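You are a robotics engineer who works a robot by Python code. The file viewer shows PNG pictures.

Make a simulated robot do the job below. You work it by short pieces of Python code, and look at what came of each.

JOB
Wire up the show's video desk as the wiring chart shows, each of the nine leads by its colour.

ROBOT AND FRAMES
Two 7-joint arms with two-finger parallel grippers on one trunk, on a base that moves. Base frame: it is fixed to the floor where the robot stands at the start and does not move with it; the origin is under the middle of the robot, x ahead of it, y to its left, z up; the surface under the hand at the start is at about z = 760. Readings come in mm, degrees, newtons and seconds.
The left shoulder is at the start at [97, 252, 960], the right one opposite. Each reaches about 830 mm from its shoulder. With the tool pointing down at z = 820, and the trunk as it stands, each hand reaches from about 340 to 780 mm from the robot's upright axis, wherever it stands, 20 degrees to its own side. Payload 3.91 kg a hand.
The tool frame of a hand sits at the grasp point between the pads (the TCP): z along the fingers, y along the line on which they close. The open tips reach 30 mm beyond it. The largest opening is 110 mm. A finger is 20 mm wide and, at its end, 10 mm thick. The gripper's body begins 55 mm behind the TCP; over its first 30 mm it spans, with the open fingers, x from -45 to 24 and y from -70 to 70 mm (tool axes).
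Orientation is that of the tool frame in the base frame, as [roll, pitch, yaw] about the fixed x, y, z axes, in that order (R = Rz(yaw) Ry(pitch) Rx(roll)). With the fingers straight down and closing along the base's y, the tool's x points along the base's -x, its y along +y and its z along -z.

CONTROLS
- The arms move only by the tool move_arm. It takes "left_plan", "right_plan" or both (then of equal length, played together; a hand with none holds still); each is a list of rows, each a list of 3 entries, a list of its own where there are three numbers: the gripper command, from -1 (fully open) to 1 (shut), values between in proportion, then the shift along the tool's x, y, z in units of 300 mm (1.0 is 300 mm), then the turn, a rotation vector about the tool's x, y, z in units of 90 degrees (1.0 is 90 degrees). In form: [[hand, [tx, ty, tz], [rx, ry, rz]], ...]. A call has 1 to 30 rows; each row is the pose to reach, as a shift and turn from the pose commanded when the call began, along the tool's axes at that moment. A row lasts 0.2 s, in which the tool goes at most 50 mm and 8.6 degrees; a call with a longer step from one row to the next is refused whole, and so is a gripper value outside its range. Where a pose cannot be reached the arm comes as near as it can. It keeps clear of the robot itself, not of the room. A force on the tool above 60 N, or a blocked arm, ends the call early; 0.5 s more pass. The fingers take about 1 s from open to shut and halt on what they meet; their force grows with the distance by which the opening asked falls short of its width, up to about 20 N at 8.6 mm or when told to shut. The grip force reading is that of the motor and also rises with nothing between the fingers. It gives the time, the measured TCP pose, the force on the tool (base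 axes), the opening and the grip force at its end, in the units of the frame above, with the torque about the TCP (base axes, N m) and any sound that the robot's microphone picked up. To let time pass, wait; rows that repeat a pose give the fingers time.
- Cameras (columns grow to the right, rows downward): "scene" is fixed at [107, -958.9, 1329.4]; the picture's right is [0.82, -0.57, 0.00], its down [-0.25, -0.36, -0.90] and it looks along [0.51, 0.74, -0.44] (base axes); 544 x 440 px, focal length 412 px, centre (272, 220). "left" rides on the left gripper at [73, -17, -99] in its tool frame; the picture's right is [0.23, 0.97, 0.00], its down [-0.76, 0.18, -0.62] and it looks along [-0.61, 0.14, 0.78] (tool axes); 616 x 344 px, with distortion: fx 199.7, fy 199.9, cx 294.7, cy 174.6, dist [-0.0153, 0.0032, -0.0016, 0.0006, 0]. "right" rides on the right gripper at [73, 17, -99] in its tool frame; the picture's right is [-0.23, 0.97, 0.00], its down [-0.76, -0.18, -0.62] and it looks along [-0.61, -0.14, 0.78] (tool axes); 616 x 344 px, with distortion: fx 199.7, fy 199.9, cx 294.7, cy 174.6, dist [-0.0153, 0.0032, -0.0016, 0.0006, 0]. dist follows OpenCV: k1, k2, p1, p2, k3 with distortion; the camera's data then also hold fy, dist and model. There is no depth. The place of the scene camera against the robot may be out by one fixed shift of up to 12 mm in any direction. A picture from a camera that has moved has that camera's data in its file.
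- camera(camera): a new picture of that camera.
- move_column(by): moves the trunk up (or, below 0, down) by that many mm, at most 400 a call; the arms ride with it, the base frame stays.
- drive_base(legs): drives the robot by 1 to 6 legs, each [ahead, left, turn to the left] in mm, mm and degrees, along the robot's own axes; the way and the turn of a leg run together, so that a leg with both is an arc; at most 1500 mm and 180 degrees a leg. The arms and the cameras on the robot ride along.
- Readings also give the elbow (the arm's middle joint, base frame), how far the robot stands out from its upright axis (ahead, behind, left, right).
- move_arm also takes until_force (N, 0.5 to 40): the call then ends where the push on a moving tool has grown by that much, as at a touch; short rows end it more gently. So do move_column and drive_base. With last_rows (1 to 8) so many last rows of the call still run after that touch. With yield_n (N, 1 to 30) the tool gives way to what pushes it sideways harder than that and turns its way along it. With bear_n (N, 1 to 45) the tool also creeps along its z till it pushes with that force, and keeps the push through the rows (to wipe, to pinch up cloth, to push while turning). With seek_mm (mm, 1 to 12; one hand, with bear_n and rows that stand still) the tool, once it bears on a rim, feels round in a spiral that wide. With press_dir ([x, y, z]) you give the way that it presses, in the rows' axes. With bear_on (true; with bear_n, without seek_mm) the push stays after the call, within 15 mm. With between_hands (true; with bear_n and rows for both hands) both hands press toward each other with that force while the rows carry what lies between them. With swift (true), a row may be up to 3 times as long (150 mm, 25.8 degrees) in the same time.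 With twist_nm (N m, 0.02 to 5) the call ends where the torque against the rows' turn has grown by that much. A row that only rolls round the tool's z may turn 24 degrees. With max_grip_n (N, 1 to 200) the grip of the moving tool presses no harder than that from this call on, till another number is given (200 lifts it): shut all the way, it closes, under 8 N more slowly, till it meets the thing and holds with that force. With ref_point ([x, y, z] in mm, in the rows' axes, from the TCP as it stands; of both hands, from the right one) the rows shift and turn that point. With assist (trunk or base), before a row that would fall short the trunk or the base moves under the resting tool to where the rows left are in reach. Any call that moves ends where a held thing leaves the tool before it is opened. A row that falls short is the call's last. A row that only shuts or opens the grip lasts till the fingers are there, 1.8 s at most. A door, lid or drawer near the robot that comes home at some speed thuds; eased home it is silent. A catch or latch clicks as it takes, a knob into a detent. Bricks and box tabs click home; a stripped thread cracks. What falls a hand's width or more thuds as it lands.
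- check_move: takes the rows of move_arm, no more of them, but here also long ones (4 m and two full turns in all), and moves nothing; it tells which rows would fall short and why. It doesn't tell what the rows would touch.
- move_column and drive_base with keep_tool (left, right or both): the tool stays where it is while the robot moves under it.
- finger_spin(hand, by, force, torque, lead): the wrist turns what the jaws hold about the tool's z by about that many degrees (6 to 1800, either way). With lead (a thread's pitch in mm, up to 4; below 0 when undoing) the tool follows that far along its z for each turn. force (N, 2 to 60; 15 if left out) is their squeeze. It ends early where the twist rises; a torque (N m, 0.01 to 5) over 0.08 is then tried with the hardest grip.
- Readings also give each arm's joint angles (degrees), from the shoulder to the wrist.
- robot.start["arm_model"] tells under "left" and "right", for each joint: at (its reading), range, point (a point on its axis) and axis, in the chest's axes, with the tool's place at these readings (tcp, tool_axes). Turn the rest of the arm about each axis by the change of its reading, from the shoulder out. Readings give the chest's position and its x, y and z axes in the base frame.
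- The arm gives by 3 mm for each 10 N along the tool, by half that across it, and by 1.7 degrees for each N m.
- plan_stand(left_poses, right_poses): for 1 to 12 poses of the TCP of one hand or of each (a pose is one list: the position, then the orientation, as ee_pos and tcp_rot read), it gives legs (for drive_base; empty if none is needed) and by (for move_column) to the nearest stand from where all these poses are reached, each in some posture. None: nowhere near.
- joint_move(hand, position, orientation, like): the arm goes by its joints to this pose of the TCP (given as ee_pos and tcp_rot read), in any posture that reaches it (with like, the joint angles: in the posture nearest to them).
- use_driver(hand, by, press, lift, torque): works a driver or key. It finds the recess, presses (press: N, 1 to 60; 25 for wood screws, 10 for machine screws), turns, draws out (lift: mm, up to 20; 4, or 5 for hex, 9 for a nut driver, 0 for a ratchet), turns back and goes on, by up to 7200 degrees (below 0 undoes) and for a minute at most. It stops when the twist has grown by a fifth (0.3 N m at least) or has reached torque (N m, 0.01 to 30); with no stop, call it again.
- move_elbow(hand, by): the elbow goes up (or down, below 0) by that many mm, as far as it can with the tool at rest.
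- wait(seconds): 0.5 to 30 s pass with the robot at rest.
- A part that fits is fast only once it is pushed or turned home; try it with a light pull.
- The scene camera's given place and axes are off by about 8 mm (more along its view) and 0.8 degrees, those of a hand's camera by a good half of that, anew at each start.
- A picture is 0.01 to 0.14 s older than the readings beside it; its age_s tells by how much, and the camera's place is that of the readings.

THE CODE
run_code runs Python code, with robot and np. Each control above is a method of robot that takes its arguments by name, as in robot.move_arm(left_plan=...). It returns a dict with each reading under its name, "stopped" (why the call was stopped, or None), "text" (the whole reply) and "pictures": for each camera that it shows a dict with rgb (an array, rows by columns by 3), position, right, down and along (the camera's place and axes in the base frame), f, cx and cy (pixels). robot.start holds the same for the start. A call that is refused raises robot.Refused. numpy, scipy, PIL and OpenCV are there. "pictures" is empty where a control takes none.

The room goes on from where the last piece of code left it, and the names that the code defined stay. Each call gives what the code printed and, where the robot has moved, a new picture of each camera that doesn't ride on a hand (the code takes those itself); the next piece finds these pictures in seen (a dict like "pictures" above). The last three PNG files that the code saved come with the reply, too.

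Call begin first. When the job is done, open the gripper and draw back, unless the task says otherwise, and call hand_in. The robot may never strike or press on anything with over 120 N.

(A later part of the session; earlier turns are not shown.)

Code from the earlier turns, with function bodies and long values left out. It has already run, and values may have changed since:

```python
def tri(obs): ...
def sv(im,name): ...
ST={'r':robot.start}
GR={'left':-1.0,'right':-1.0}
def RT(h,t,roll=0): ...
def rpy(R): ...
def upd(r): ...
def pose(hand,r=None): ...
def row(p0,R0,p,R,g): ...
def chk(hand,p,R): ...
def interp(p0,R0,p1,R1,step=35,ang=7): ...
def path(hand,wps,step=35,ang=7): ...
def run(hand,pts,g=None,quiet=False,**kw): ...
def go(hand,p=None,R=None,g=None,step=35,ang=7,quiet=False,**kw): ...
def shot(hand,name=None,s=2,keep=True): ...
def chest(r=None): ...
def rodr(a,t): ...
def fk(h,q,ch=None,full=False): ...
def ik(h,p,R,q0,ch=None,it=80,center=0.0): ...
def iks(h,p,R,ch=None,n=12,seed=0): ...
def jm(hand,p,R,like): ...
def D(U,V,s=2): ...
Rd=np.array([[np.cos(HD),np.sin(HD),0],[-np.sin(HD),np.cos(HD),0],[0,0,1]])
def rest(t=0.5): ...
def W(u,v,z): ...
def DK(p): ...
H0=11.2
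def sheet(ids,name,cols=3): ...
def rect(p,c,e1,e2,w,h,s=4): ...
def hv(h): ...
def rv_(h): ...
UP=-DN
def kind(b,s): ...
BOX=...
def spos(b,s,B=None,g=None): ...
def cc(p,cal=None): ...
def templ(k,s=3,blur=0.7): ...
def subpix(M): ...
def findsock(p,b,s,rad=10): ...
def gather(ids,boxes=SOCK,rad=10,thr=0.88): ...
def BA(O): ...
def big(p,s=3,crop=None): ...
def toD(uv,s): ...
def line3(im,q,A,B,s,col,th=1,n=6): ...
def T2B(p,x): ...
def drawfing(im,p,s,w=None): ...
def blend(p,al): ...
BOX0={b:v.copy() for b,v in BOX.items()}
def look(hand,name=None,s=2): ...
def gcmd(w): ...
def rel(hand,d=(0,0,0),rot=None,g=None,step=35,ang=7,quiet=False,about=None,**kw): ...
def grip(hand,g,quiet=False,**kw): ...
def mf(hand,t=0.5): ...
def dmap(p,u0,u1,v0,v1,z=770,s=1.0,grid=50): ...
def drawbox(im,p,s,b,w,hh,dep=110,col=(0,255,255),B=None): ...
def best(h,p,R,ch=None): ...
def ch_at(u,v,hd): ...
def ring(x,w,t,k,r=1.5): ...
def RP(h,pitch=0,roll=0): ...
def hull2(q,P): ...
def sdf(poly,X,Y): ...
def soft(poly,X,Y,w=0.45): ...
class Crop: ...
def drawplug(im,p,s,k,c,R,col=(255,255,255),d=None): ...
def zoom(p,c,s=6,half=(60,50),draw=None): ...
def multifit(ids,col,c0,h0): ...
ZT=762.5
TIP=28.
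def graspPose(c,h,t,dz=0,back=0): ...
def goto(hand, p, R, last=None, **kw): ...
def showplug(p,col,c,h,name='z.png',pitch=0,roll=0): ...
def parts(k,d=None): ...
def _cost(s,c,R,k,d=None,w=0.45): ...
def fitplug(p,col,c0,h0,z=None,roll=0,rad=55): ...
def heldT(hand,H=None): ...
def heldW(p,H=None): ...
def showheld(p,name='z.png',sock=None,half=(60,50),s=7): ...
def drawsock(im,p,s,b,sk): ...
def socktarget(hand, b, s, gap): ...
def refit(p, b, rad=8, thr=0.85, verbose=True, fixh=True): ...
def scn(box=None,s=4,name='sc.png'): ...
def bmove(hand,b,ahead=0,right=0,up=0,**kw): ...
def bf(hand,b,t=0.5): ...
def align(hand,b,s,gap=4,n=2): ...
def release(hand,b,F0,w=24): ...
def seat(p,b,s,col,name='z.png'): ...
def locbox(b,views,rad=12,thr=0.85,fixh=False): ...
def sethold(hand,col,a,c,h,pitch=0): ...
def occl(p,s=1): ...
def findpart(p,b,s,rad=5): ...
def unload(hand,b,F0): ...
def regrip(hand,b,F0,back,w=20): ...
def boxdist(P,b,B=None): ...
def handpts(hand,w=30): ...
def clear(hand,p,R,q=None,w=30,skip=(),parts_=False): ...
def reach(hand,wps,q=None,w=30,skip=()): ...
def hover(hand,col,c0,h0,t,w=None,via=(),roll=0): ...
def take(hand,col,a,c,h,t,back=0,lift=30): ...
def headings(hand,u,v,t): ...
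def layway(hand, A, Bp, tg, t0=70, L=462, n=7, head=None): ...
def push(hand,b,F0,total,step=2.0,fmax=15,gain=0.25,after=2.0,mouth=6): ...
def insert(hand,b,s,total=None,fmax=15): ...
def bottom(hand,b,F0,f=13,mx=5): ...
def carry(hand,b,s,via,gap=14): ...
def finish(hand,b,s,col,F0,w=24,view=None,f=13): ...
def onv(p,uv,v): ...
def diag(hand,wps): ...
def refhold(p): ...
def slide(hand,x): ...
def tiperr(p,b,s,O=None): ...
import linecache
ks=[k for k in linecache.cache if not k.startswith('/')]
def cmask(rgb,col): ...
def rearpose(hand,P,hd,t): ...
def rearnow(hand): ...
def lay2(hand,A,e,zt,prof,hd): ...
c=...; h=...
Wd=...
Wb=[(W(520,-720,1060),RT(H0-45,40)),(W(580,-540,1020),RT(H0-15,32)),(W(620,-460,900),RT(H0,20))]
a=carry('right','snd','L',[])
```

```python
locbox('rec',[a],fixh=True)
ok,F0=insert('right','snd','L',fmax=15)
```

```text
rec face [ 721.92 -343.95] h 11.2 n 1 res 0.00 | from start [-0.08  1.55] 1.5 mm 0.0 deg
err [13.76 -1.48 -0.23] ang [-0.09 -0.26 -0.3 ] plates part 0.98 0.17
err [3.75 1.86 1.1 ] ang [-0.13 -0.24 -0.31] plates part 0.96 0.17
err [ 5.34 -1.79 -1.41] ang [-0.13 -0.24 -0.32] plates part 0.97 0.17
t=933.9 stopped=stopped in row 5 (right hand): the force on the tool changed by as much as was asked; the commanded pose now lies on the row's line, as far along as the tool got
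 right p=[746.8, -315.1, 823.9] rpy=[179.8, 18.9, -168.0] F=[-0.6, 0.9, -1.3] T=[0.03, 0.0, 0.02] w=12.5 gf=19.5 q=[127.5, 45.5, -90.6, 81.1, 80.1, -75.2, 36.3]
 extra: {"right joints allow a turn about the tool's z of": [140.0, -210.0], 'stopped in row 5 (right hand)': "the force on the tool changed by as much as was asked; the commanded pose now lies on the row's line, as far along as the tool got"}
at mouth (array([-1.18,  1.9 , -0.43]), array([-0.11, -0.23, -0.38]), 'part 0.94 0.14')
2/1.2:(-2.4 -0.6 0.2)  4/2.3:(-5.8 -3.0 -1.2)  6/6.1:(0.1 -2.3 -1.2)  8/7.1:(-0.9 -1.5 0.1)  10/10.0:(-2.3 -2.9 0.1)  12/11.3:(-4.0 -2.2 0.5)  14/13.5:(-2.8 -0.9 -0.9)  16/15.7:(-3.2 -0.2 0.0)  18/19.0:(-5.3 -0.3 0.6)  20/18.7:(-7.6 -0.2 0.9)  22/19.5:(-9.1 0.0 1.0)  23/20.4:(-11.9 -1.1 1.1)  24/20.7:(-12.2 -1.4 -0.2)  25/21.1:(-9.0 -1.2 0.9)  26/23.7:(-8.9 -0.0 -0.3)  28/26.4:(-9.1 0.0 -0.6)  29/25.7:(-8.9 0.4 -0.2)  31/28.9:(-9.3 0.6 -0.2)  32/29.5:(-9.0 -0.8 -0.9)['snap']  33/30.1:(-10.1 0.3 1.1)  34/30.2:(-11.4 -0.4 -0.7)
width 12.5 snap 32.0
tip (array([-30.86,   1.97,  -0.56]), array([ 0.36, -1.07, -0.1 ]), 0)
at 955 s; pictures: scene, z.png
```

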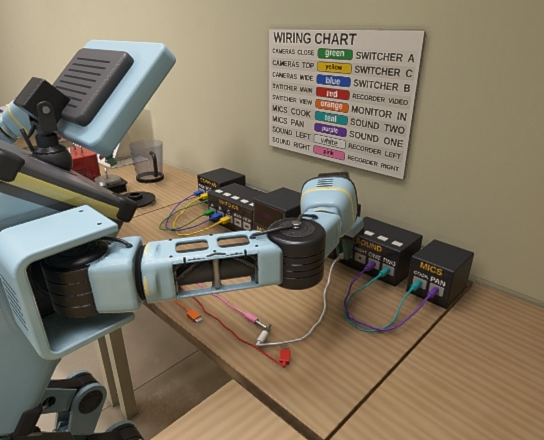

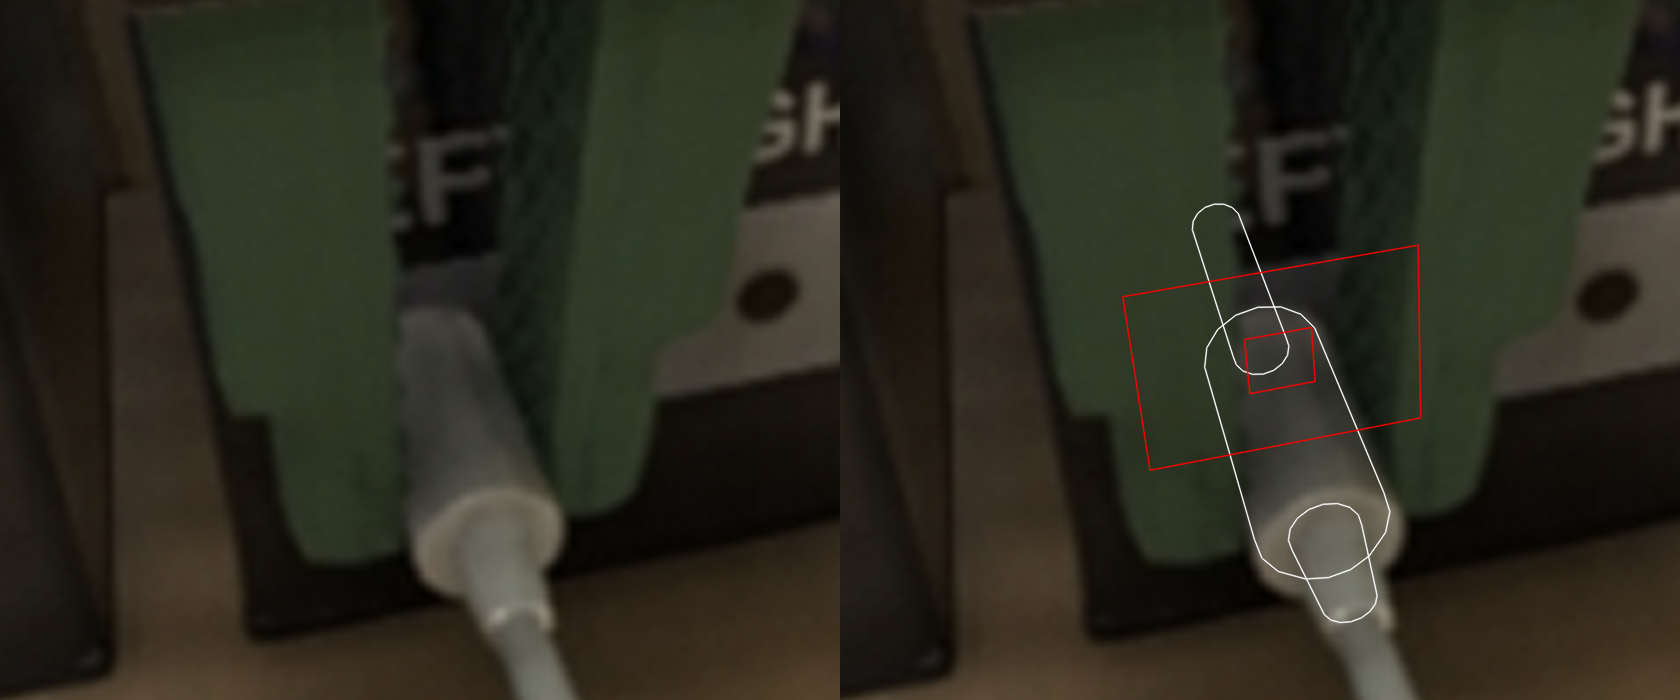

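```python
a=finish('right','snd','L','white',F0,w=24,view=(spos('snd','L')-hv(H0)*80+UP*105+rv_(H0)*35,RT(H0+10,15)))
Wp=[(W(520,-520,950),RT(H0+40,12)),(W(400,-560,930),RT(H0+90,5))]
if reach('right',Wp,w=100):
    r=run('right',path('right',Wp),g=-1,quiet=True)
    b=look('right');sv(dmap(b,270,620,-680,-200,z=768,s=2.5),'m1.png')
```

```text
bottom ['-10.8', '-12.4', '-14.4']
before opening [-2.21  0.25 -0.57]
reach err 0.0 margin 28.5 clear (36.8, 'snd', 'hand[-10 -60  27]') [ 666. -462.  891.] q [134.  50. -86.  82.  88. -87.  22.]
reach err 0.0 margin 9.0 clear (72.0, 'snd', 'hand[-10 -60  27]') [ 626. -491.  912.] q [ 136.   84.  -77.  118.  106. -106.  -53.]
at 968 s; pictures: scene, r.png, z.png, m1.png
```

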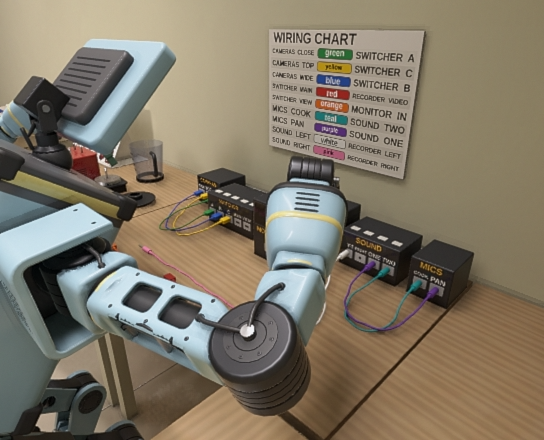

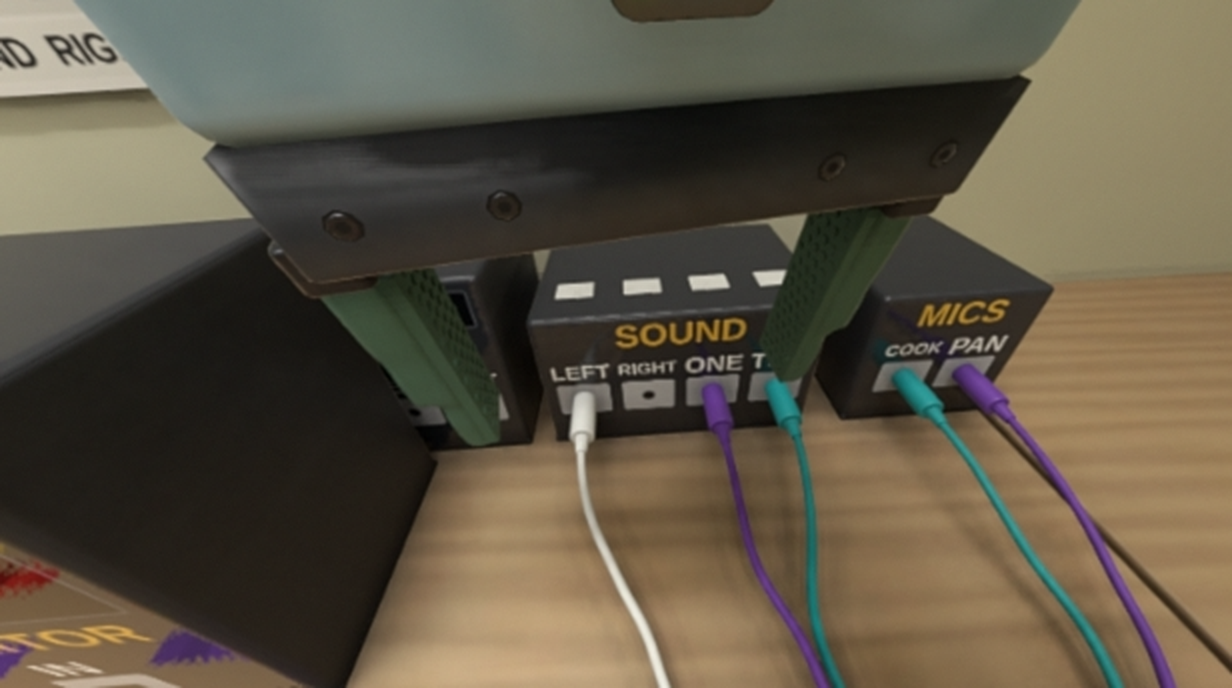

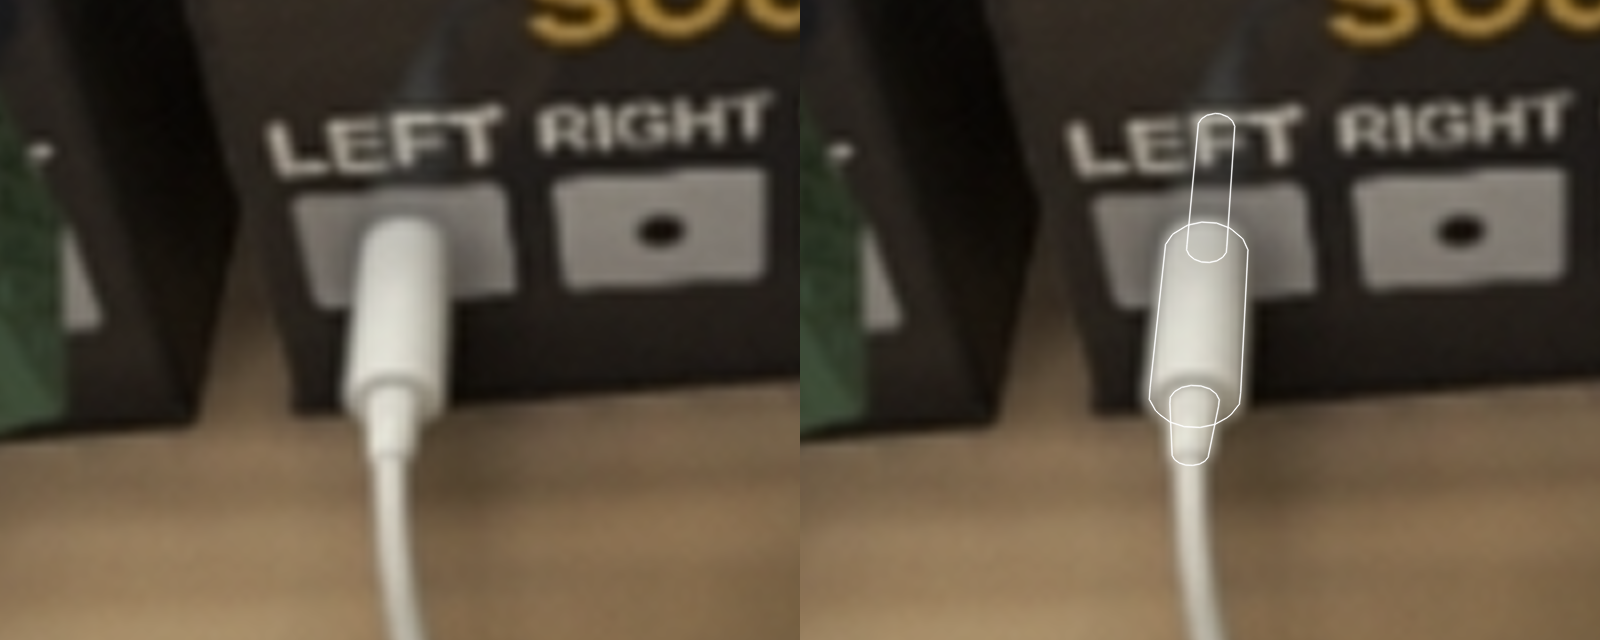

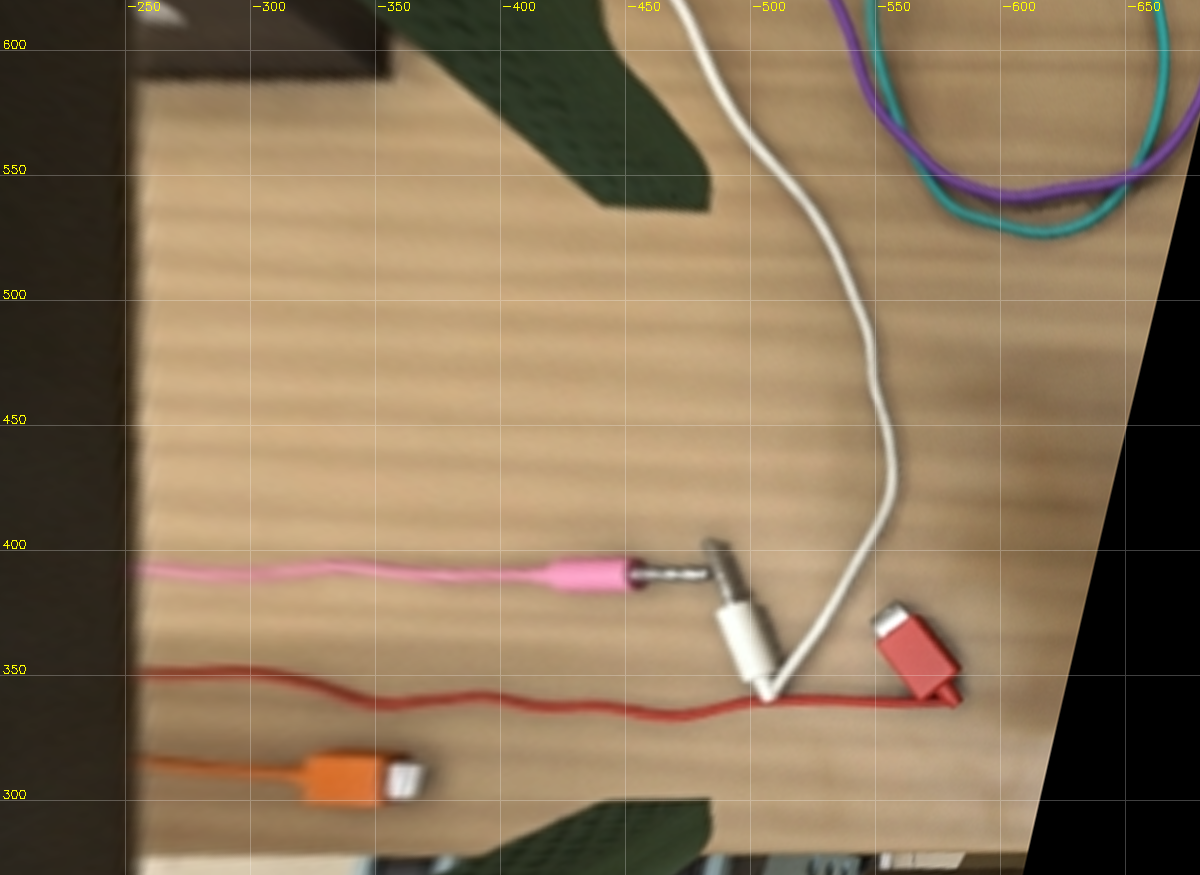

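```python
for k in ks:
    src=''.join(linecache.cache[k][2])
    if 'def handpts' in src: S=src
i=S.index('def handpts');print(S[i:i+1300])
print(TIP,DK(np.r_[BOX['mon'][:2],0]),BOX['mon'][2],DK(np.r_[BOX0['mon'][:2],0]),BOX0['mon'][2])
def sidepose(hand,B,du,z,hh,t,gap=0):
    # closed fingertips against the monitor's side, du behind its face
    sg=1 if hand=='left' else -1
    R=RT(B[2]-sg*hh,t);n=-rv_(B[2])*sg
    C=np.array([(x,y,TIP) for x in(-10,10) for y in(-10,10)])@R.T
    k=np.argmin(C@n)
    P=np.r_[B[:2],z]+hv(B[2])*du+n*(60+gap)
    return P-C[k],R
Bm=BOX['mon'].copy();Bt=np.r_[W(432,-240,0)[:2],H0]
for hand in('left','right'):
  for hh in(45,55,65):
    for t in(35,45,55):
        for du,z in((50,825),):
            p,R=sidepose(hand,Bm,du,z,hh,t);q,e,mg=best(hand,p,R)
            H=handpts(hand,0);P=p+H[:,:3]@R.T;dm=(boxdist(P,'mon')-H[:,3])[H[:,2]<-20].min()
            p2,R2=sidepose(hand,Bt,du,z,hh,t);q2,e2,mg2=best(hand,p2,R2)
            print(hand,hh,t,'mg',round(mg),round(e),'end',round(mg2),round(e2),'mon %.0f'%dm,'low %.0f'%((P[:,2]-H[:,3]).min()-ZT),clear(hand,p,R,q,0,skip=('mon',)))
```

```text
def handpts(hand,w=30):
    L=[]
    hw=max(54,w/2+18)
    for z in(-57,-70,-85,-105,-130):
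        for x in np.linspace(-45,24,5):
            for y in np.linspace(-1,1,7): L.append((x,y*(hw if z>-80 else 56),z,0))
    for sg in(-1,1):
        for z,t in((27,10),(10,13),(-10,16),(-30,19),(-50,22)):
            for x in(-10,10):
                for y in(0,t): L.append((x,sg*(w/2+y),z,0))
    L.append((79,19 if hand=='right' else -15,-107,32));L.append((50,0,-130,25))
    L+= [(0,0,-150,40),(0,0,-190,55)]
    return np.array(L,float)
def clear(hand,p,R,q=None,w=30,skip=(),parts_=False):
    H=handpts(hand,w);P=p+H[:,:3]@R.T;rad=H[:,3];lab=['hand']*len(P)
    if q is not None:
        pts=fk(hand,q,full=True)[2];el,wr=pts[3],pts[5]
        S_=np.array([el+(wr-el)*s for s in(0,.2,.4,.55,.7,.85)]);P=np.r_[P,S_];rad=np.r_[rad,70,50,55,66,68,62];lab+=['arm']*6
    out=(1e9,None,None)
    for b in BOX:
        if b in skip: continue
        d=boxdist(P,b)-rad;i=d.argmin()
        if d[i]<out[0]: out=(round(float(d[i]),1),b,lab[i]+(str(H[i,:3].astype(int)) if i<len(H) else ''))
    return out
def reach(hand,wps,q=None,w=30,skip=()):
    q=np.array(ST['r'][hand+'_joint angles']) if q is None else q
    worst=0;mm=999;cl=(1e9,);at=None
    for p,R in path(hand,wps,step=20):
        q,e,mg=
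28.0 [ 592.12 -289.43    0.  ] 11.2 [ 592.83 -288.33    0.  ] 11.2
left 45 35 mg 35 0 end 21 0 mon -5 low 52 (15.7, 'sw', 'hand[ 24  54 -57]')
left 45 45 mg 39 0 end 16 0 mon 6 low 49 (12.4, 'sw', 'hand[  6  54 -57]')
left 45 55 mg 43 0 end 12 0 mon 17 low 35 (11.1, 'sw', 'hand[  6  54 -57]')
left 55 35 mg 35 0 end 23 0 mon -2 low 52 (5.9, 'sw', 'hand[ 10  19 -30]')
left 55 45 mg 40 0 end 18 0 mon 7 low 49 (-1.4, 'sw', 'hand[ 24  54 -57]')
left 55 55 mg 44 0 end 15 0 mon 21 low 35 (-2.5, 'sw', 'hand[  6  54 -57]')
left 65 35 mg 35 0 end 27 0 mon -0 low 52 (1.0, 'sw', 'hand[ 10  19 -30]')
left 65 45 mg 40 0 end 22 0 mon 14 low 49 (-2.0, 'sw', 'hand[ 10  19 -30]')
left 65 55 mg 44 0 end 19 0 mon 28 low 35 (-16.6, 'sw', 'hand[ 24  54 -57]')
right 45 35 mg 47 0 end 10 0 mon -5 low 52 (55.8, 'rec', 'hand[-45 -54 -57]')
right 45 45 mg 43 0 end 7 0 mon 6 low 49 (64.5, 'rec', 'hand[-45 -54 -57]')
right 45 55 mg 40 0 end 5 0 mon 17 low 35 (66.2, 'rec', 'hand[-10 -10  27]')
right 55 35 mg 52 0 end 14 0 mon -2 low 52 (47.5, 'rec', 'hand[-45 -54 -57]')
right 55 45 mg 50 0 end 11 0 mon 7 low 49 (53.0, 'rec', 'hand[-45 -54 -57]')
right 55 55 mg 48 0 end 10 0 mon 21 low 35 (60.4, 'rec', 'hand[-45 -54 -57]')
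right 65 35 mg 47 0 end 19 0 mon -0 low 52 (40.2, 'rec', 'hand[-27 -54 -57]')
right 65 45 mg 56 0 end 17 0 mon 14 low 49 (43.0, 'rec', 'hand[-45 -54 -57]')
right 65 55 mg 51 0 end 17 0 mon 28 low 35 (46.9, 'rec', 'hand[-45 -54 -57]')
at 968 s; pictures: none, as the robot has not moved
```

```python
SQ={'left':(45,50),'right':(55,50)}
ok=True;WP={}
for hand,sg in(('left',1),('right',-1)):
    p,R=sidepose(hand,Bm,50,825,*SQ[hand],gap=14)
    WP[hand]=[(p-hv(H0)*110+UP*90-rv_(H0)*sg*30,RT(H0-sg*SQ[hand][0],40)),(p-hv(H0)*75+UP*5,R),(p,R)]
    ok&=reach(hand,WP[hand],w=0)
if ok:
    for hand in('right','left'):
        grip(hand,1.0,quiet=True)
        r=run(hand,path(hand,WP[hand][:2]),quiet=True)
        r=run(hand,path(hand,WP[hand][2:],step=10),until_force=5)
    a=look('left','l.png');b=look('right','r.png')
```

```text
reach err 0.0 margin 12.3 clear (6.2, 'sw', 'hand[-10  16 -10]') [ 629. -189.  835.] q [115.  20. -82.  94.  53. -51.  36.]
reach err 0.0 margin 12.3 clear (14.6, 'mon', 'hand[-10  10  27]') [ 597. -392.  838.] q [109.  58. -74.  95. 103. -47. -28.]
t=975.0 stopped=None
 right p=[698.5, -263.1, 834.4] rpy=[-179.5, 49.8, -113.7] F=[-0.3, -0.8, 0.9] T=[-0.01, 0.0, 0.0] w=0.0 gf=14.2 q=[112.7, 59.2, -78.2, 95.0, 104.4, -44.6, -28.5]
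 extra: {"right joints allow a turn about the tool's z of": [240.0, -140.0]}
t=983.0 stopped=None
 left p=[655.8, -61.8, 836.0] rpy=[-180.0, 50.0, 146.3] F=[0.8, 0.4, 0.0] T=[0.02, 0.01, -0.01] w=0.0 gf=14.6 q=[116.9, 20.4, -84.2, 93.6, 54.0, -50.0, 37.2]
 extra: {"left joints allow a turn about the tool's z of": [310.0, -190.0]}
at 984 s; pictures: scene, l.png, r.png
```

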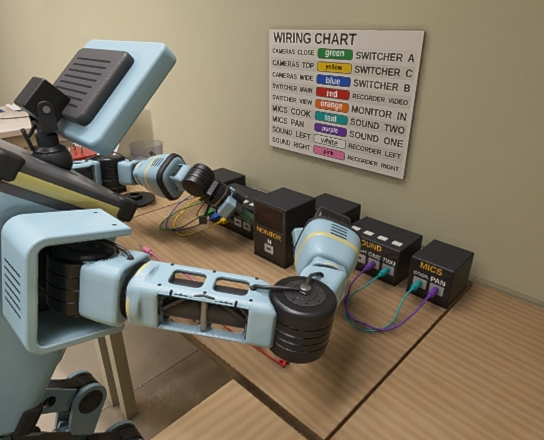

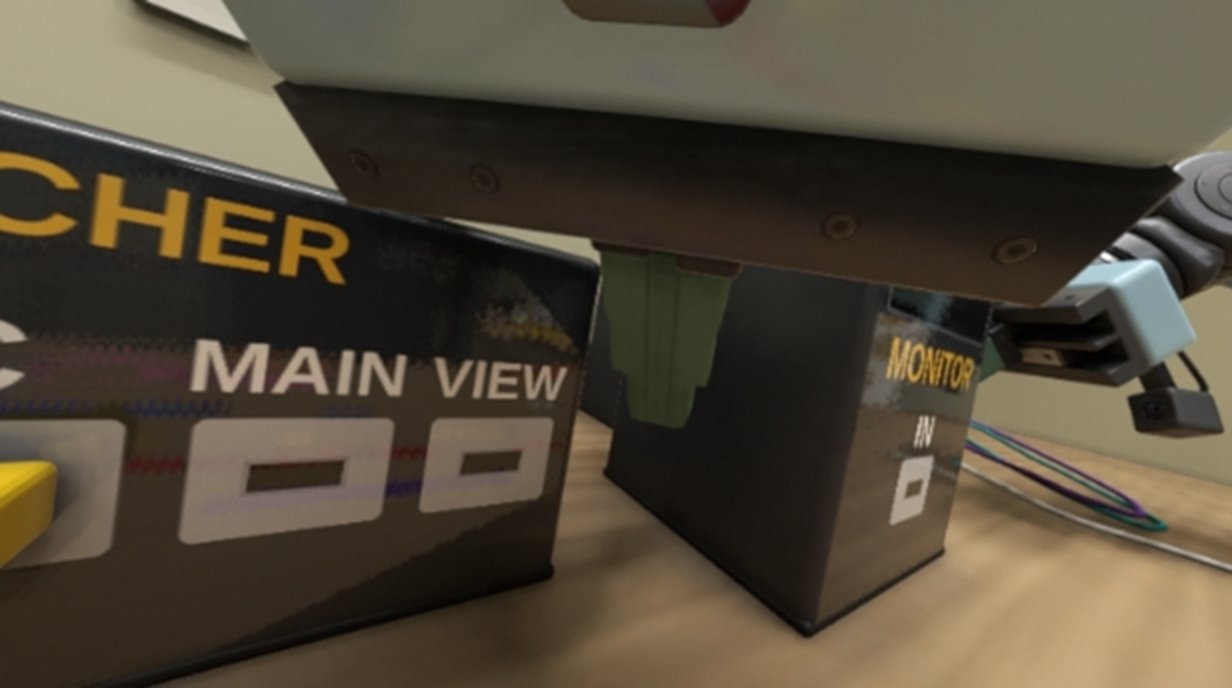

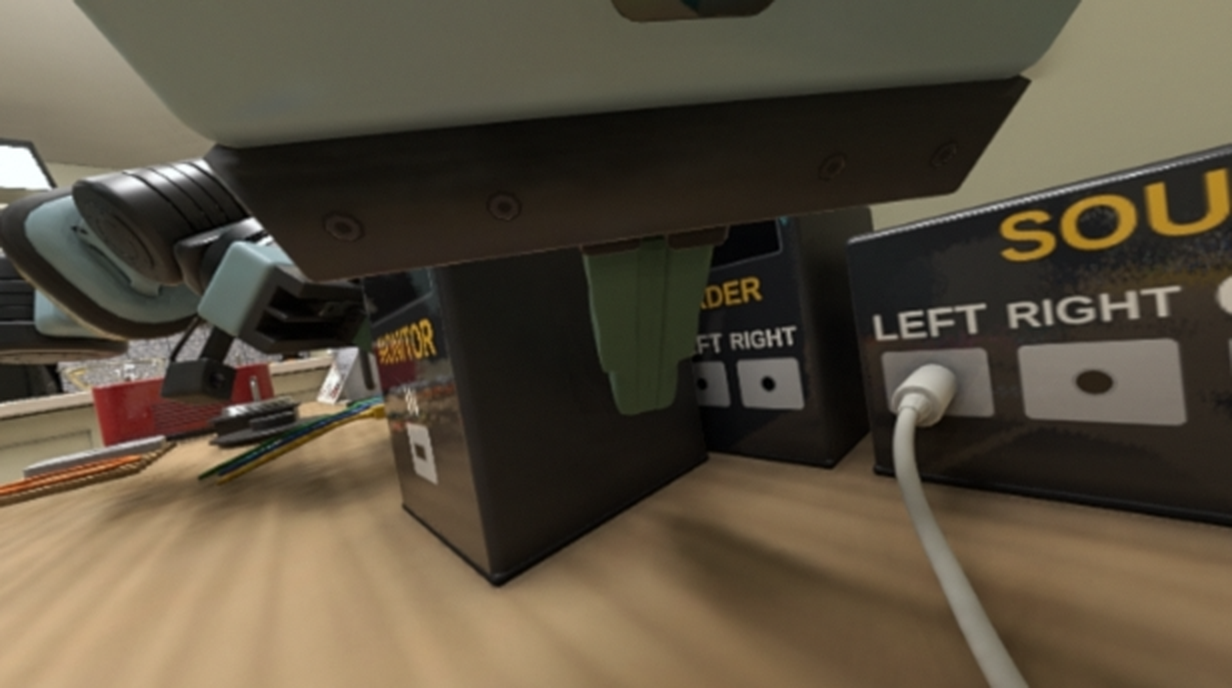

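```python
def both(dl,dr,n=None,step=6,**kw):
    # shifts in desk axes for the two hands, played together
    dl=Rd.T@np.array(dl,float);dr=Rd.T@np.array(dr,float)
    n=n or max(1,int(np.ceil(max(np.linalg.norm(dl),np.linalg.norm(dr))/step)))
    pl={}
    for hand,d in(('left',dl),('right',dr)):
        p0,R0=pose(hand);pl[hand+'_plan']=[row(p0,R0,p0+d*k/n,R0,GR[hand]) for k in range(1,n+1)]
    r=upd(robot.move_arm(**pl,**kw))
    if r['stopped']: print('STOP',r['stopped'])
    if 'heard' in r: print('heard',r['heard'])
    return r
def F2(t=0.5):
    r=rest(t);return Rd@np.array(r['left_mean force']),Rd@np.array(r['right_mean force'])
print(np.allclose(Rd.T@np.array([100,50,0.]),W(100,50,0)))
FL0,FR0=F2(1.0);print(FL0,FR0)
for hand,sg in(('left',1),('right',-1)):
    p0=pose(hand)[0]
    r=rel(hand,rv_(H0)*sg*22,step=1.5,until_force=3.5,quiet=True);print(hand,DK(pose(hand)[0]-p0),bool(r['stopped']))
def squeeze(f=25,n=8):
    for k in range(n):
        FL,FR=F2();FL-=FL0;FR-=FR0;print('L',FL.round(1),'R',FR.round(1))
        s=(FL[1]-FR[1])/2
        if abs(s-f)<3: break
        d=np.clip((f-s)*0.15,-2,2);both((0,-d,0),(0,d,0))
squeeze(25)
```

```text
True
[-0.42 -0.14  0.19] [ 0.2   0.06 -0.02]
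t=988.0 stopped=stopped in row 13 (left hand): the force on the tool changed by as much as was asked; the commanded pose now lies on the row's line, as far along as the tool got
 left p=[658.7, -75.5, 836.7] rpy=[180.0, 49.8, 146.4] F=[-1.7, 1.1, 0.4] T=[-0.01, 0.0, 0.02] w=0.0 gf=14.1 q=[116.7, 18.1, -84.0, 92.0, 53.2, -50.6, 37.9]
 extra: {"left joints allow a turn about the tool's z of": [310.0, -180.0], 'stopped in row 13 (left hand)': "the force on the tool changed by as much as was asked; the commanded pose now lies on the row's line, as far along as the tool got"}
left [  0.46 -14.16   0.7 ] True
t=991.1 stopped=stopped in row 13 (right hand): the force on the tool changed by as much as was asked; the commanded pose now lies on the row's line, as far along as the tool got
 right p=[696.2, -247.3, 835.0] rpy=[-179.4, 49.8, -113.7] F=[-0.1, -0.1, 0.0] T=[-0.01, 0.01, 0.0] w=0.0 gf=14.2 q=[113.3, 57.9, -79.0, 96.2, 101.9, -43.8, -25.0]
 extra: {"right joints allow a turn about the tool's z of": [200.0, -140.0], 'stopped in row 13 (right hand)': "the force on the tool changed by as much as was asked; the commanded pose now lies on the row's line, as far along as the tool got"}
right [ 0.85 16.14  0.9 ] True
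L [ 0.9  0.2 -0.4] R [-0.2 -0.7 -0.4]
L [-0.3  3.5  0.3] R [-2.  -4.1 -0.3]
L [-2.2  9.9  0.6] R [-1.2 -8.3 -0.4]
L [-4.6 14.5  0.9] R [ -1.1 -11.1  -0.6]
L [-3.6 16.2  0.5] R [ -3.4 -14.9  -0.4]
L [-5.2 21.8  2.4] R [ -1.6 -17.1  -1. ]
L [-5.7 22.3  1.4] R [ -1.9 -18.9  -0.3]
L [-5.4 22.2  0.9] R [ -4.4 -20.4  -0.5]
at 998 s; pictures: scene
```

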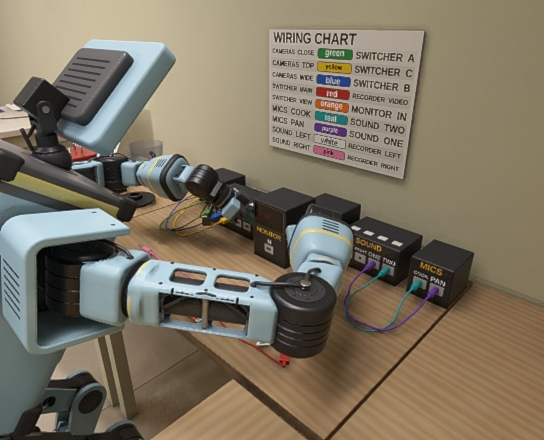

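```python
for k in range(3):
    both((-8,0,0),(-8,0,0),step=3)
    FL,FR=F2();print('L',(FL-FL0).round(1),'R',(FR-FR0).round(1),DK(pose('left')[0]),DK(pose('right')[0]))
a=look('left','l.png');b=look('right','r.png')
```

```text
L [ 6.  20.3  2.2] R [  5.4 -20.6  -0.2] [ 628.63 -202.56  836.8 ] [ 630.4  -377.43  835.7 ]
L [ 6.2 19.4  2. ] R [  3.9 -19.4  -0.2] [ 619.86 -203.58  837.3 ] [ 621.41 -376.98  836.2 ]
L [ 7.2 19.9  1.3] R [  4.9 -19.7  -0. ] [ 615.2  -203.47  836.3 ] [ 612.69 -377.29  836.3 ]
at 1004 s; pictures: scene, l.png, r.png
```

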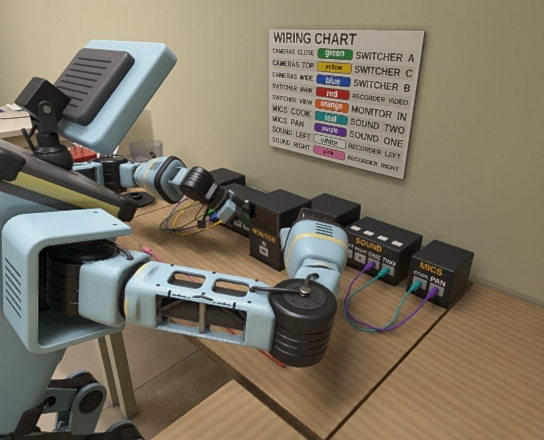

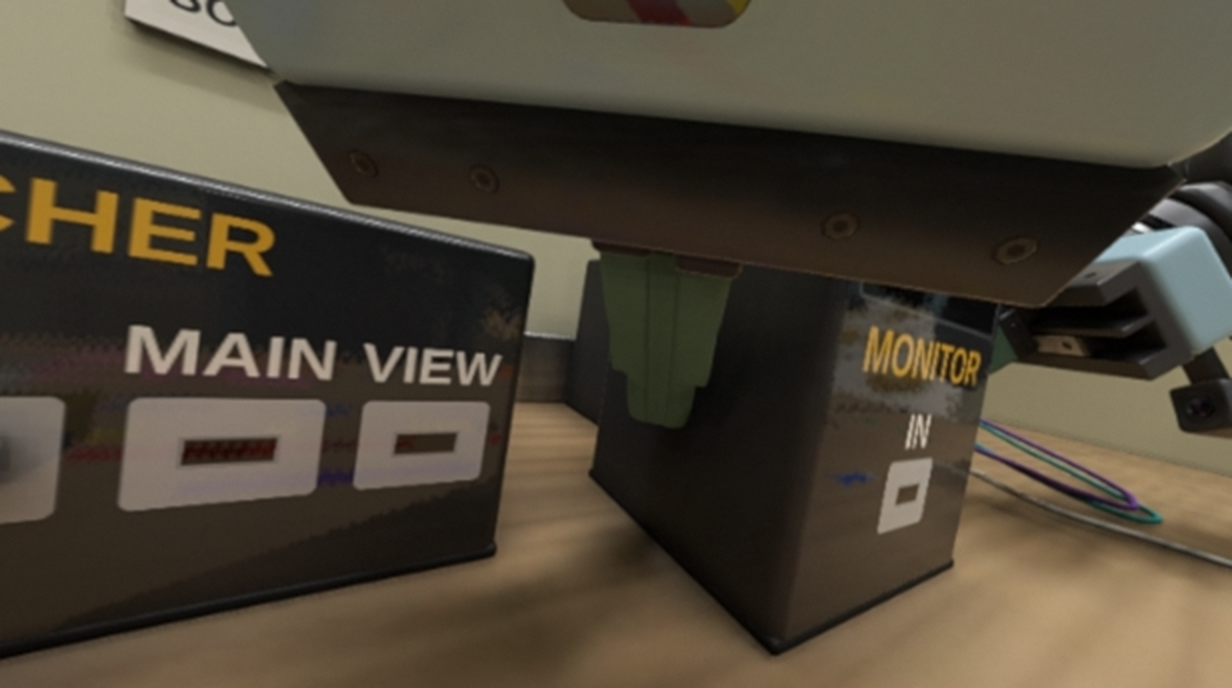

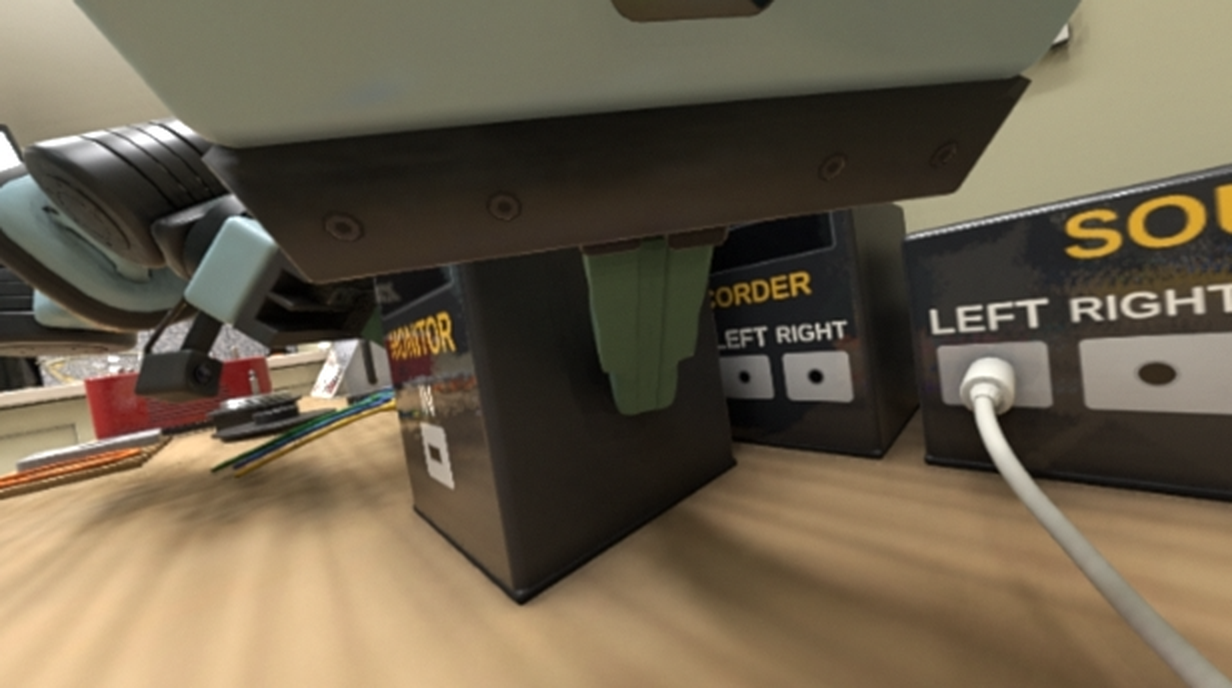

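```python
def monstep(du,dv,f=22):
    both((du,dv,0),(du,dv,0),step=5)
    FL,FR=F2();FL-=FL0;FR-=FR0;s=(FL[1]-FR[1])/2
    BOX['mon'][:2]+=W(du,dv,0)[:2]
    a=look('left');b=look('right');locbox('mon',[a,b],fixh=True,thr=0.75)
    print('L',FL.round(1),'R',FR.round(1),DK(pose('left')[0]),DK(pose('right')[0]))
    if abs(s-f)>3:
        d=np.clip((f-s)*0.15,-2,2);both((0,-d,0),(0,d,0))
    return a,b,s
BOX['mon'][:2]+=W(-19,0,0)[:2]
locbox('mon',[a,b],fixh=True,thr=0.75)
for du,dv in((-30,0),(-30,10),(-30,15)):
    a,b,s=monstep(du,dv)
    if s<12: break
sv(np.vstack([big(a,2),big(b,2)]),'r.png')
```

```text
mon no plates
mon no plates
L [ 5.2 18.1 -1.4] R [  3.4 -18.2   0.3] [ 581.43 -203.61  838.3 ] [ 582.03 -375.6   835.4 ]
mon no plates
L [ 5.8 18.9 -0.4] R [  5.  -22.4  -0.4] [ 551.19 -194.67  838.2 ] [ 553.97 -366.99  836.  ]
mon no plates
L [ 6.1 15.6  0.8] R [  2.5 -20.5  -0.6] [ 522.72 -179.35  836.4 ] [ 522.43 -353.3   835.  ]
at 1014 s; pictures: scene, r.png
```

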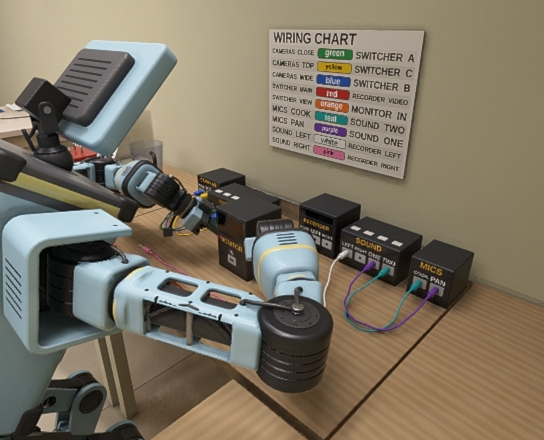

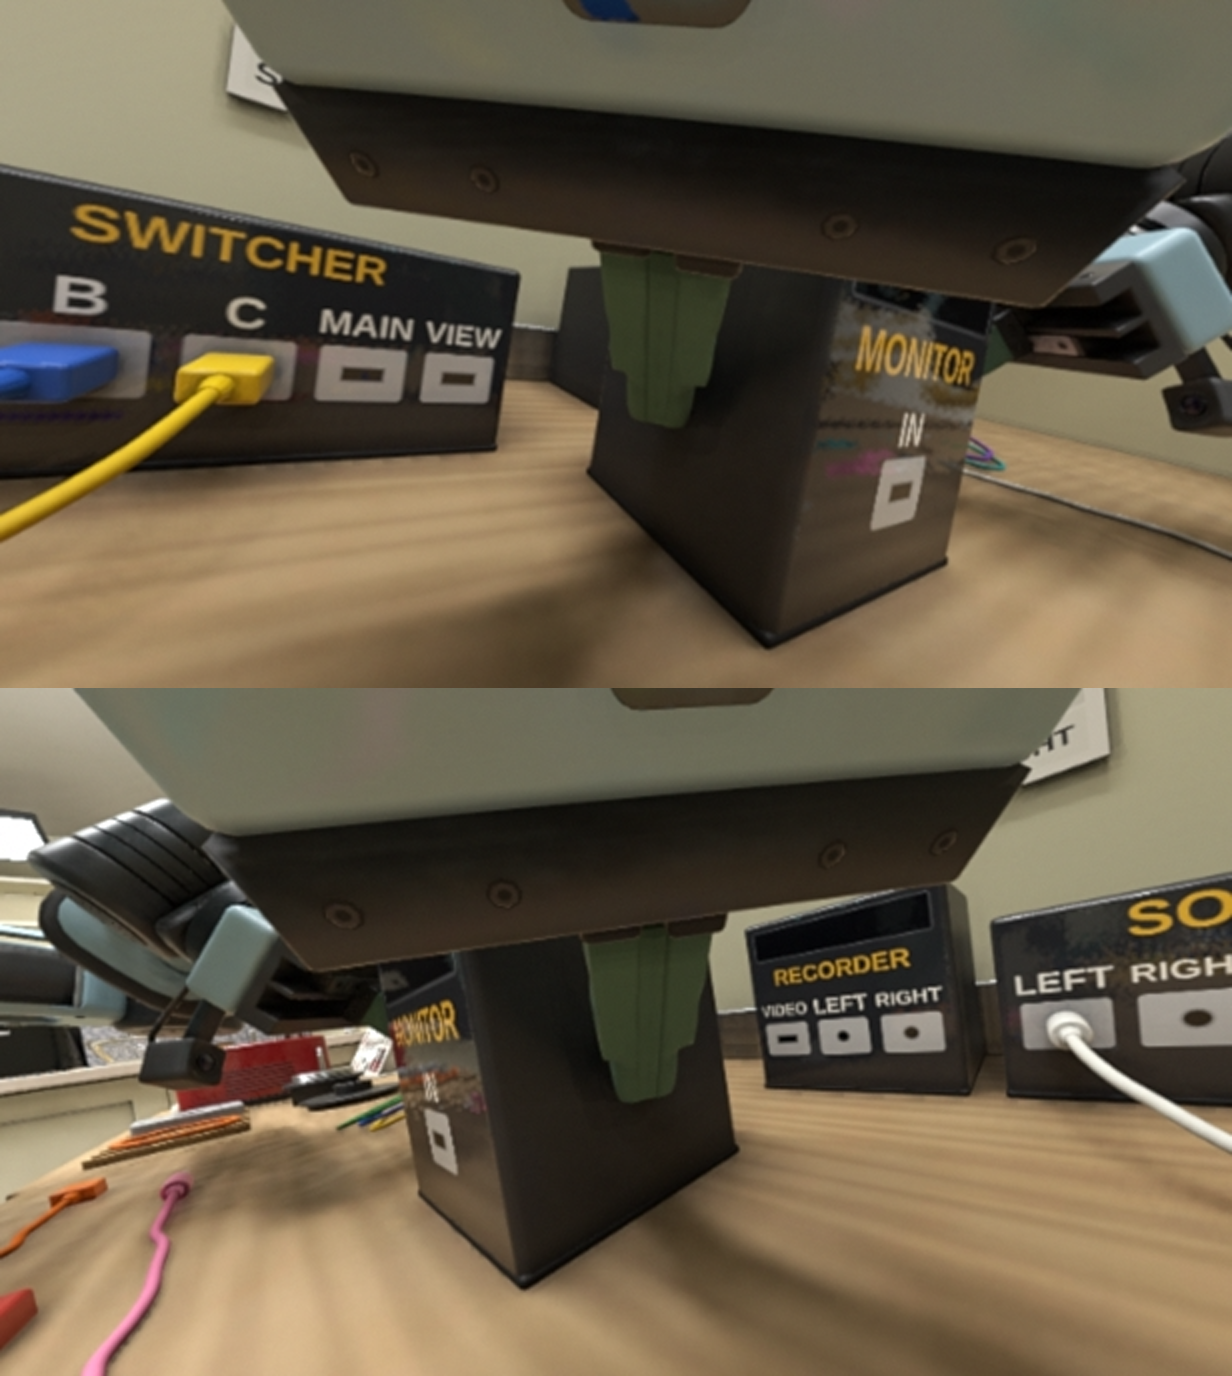

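```python
for du,dv in((-25,14),(-24,10)):
    a,b,s=monstep(du,dv)
    print([ (k,v) for k,v in ST['r'].items() if 'reach' in k or 'short' in k])
    if s<12: break
both((3,0,0),(3,0,0),step=2)
both((0,16,0),(0,-16,0),step=4)
both((-10,35,70),(-10,-35,70),step=20)
Wp=[(W(420,100,1000),RT(H0-30,25)),(W(420,220,1000),RT(H0-20,25))]
if reach('left',Wp,w=0): run('left',path('left',Wp),quiet=True)
Wp=[(W(560,-430,940),RT(H0+25,25)),(W(610,-390,905),RT(H0+10,15))]
if reach('right',Wp,w=100): run('right',path('right',Wp),g=gcmd(100),quiet=True)
b=look('right','r.png');locbox('rec',[b])
```

```text
mon no plates
L [ 6.1 17.2  0.9] R [  3.8 -23.    0.2] [ 497.65 -165.41  836.6 ] [ 497.75 -339.95  834.3 ]
[]
mon no plates
L [ 4.7 18.5 -0.4] R [  0.8 -21.5  -2.4] [ 472.51 -154.93  836.6 ] [ 471.49 -329.96  837.1 ]
[]
reach err 0.0 margin 6.2 clear (61.6, 'mon', 'hand[-10 -10  27]') [460. -93. 915.] q [134.  82. -62. 127. 102. -96.  27.]
reach err 0.0 margin 12.9 clear (22.3, 'mon', 'hand[-10  60  27]') [ 479. -382.  912.] q [131.  45. -81.  94.  85. -91.  39.]
rec face [ 722.02 -343.95] h 11.7 n 3 res 0.03 | from start [0.02 2.07] 2.1 mm 0.5 deg
at 1029 s; pictures: scene, r.png
```

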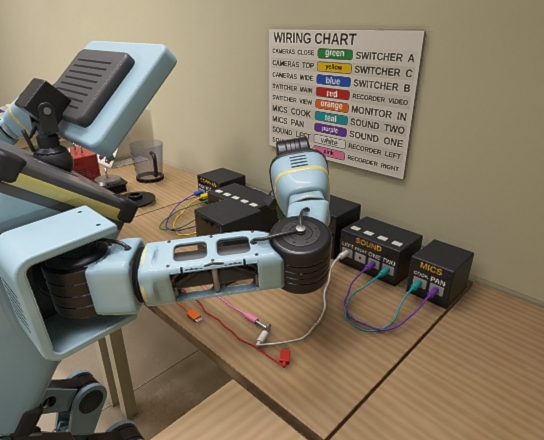

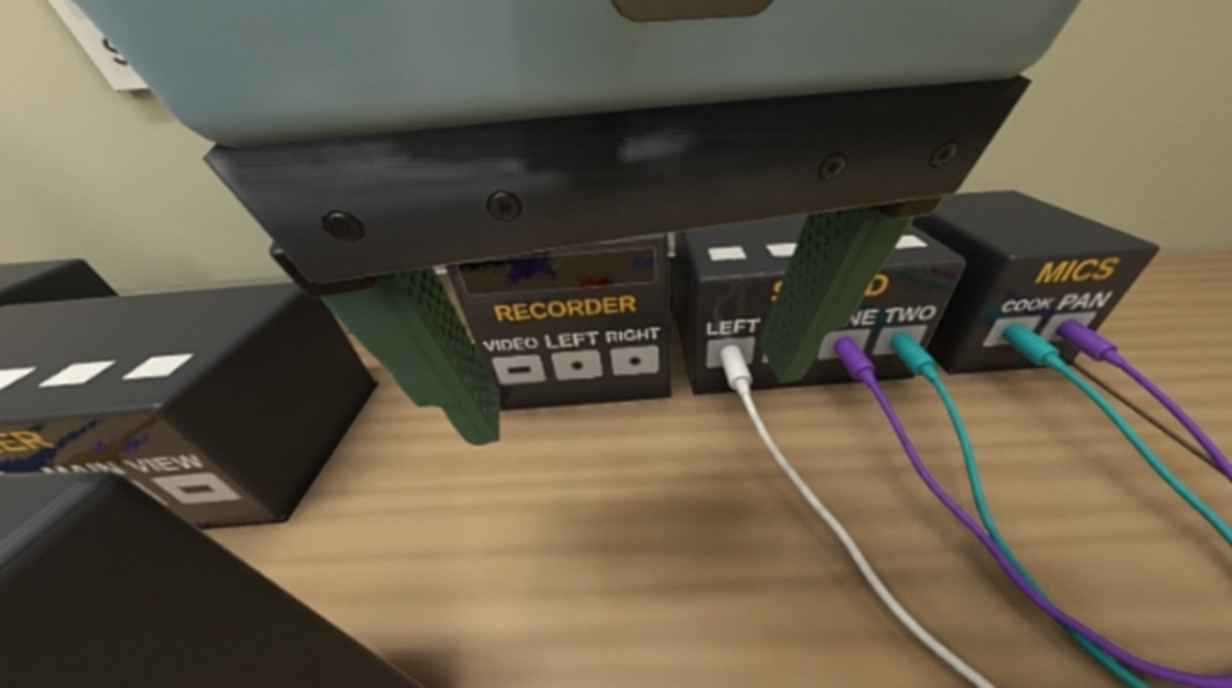

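```python
Wp=[(W(520,-470,960),RT(H0+40,15)),(W(440,-500,930),RT(H0+80,12))]
if reach('right',Wp,w=100): run('right',path('right',Wp),quiet=True)
b=look('right');im=big(b,2);drawbox(im,b,2,'mon',120,165,115);sv(im,'r.png')
print(DK(np.r_[BOX['mon'][:2],0]))
for hh,t in((21,16),(21,20),(26,16),(35,16)):
    p,R=graspPose(W(363,-498,769),H0+hh,t,dz=0);q,e,mg=best('right',p,R);print(hh,t,round(e),round(mg),q.round(),chk('right',p,R)['text'][:100])
    p,R=graspPose(W(363,-498,769),H0+hh,t,dz=50);q,e,mg=best('right',p,R);print('   up',round(e),round(mg),q.round(),chk('right',p,R)['text'][:100])
```

```text
reach err 0.0 margin 16.0 clear (41.9, 'mon', 'hand[ 10  69 -30]') [ 597. -401.  912.] q [133.  76. -75. 116. 109. -99. -36.]
[ 434.12 -240.43    0.  ]
21 16 4 0 [114.  96. -83. 144.  80. -72.  28.] right hand would fall short: row 1 (row 1: joint 4 at its end (1 is at the shoulder); short by 5.0 m
   up 2 0 [121.  96. -77. 144.  90. -80.  28.] every row is in reach
21 20 12 0 [112.  99. -82. 144.  79. -67.  26.] right hand would fall short: row 1 (row 1: joint 4 at its end (1 is at the shoulder); short by 16.0 
   up 11 0 [119.  99. -76. 144.  89. -75.  25.] right hand would fall short: row 1 (row 1: joint 4 at its end (1 is at the shoulder); short by 11.0 
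26 16 0 0 [115.  97. -84. 144.  81. -71.  23.] every row is in reach
   up 0 0 [120.  97. -77. 144.  91. -79.  22.] every row is in reach
35 16 0 2 [114.  97. -83. 142.  84. -70.  11.] every row is in reach
   up 0 2 [120.  97. -77. 142.  93. -78.  11.] every row is in reach
at 1032 s; pictures: scene, r.png
```

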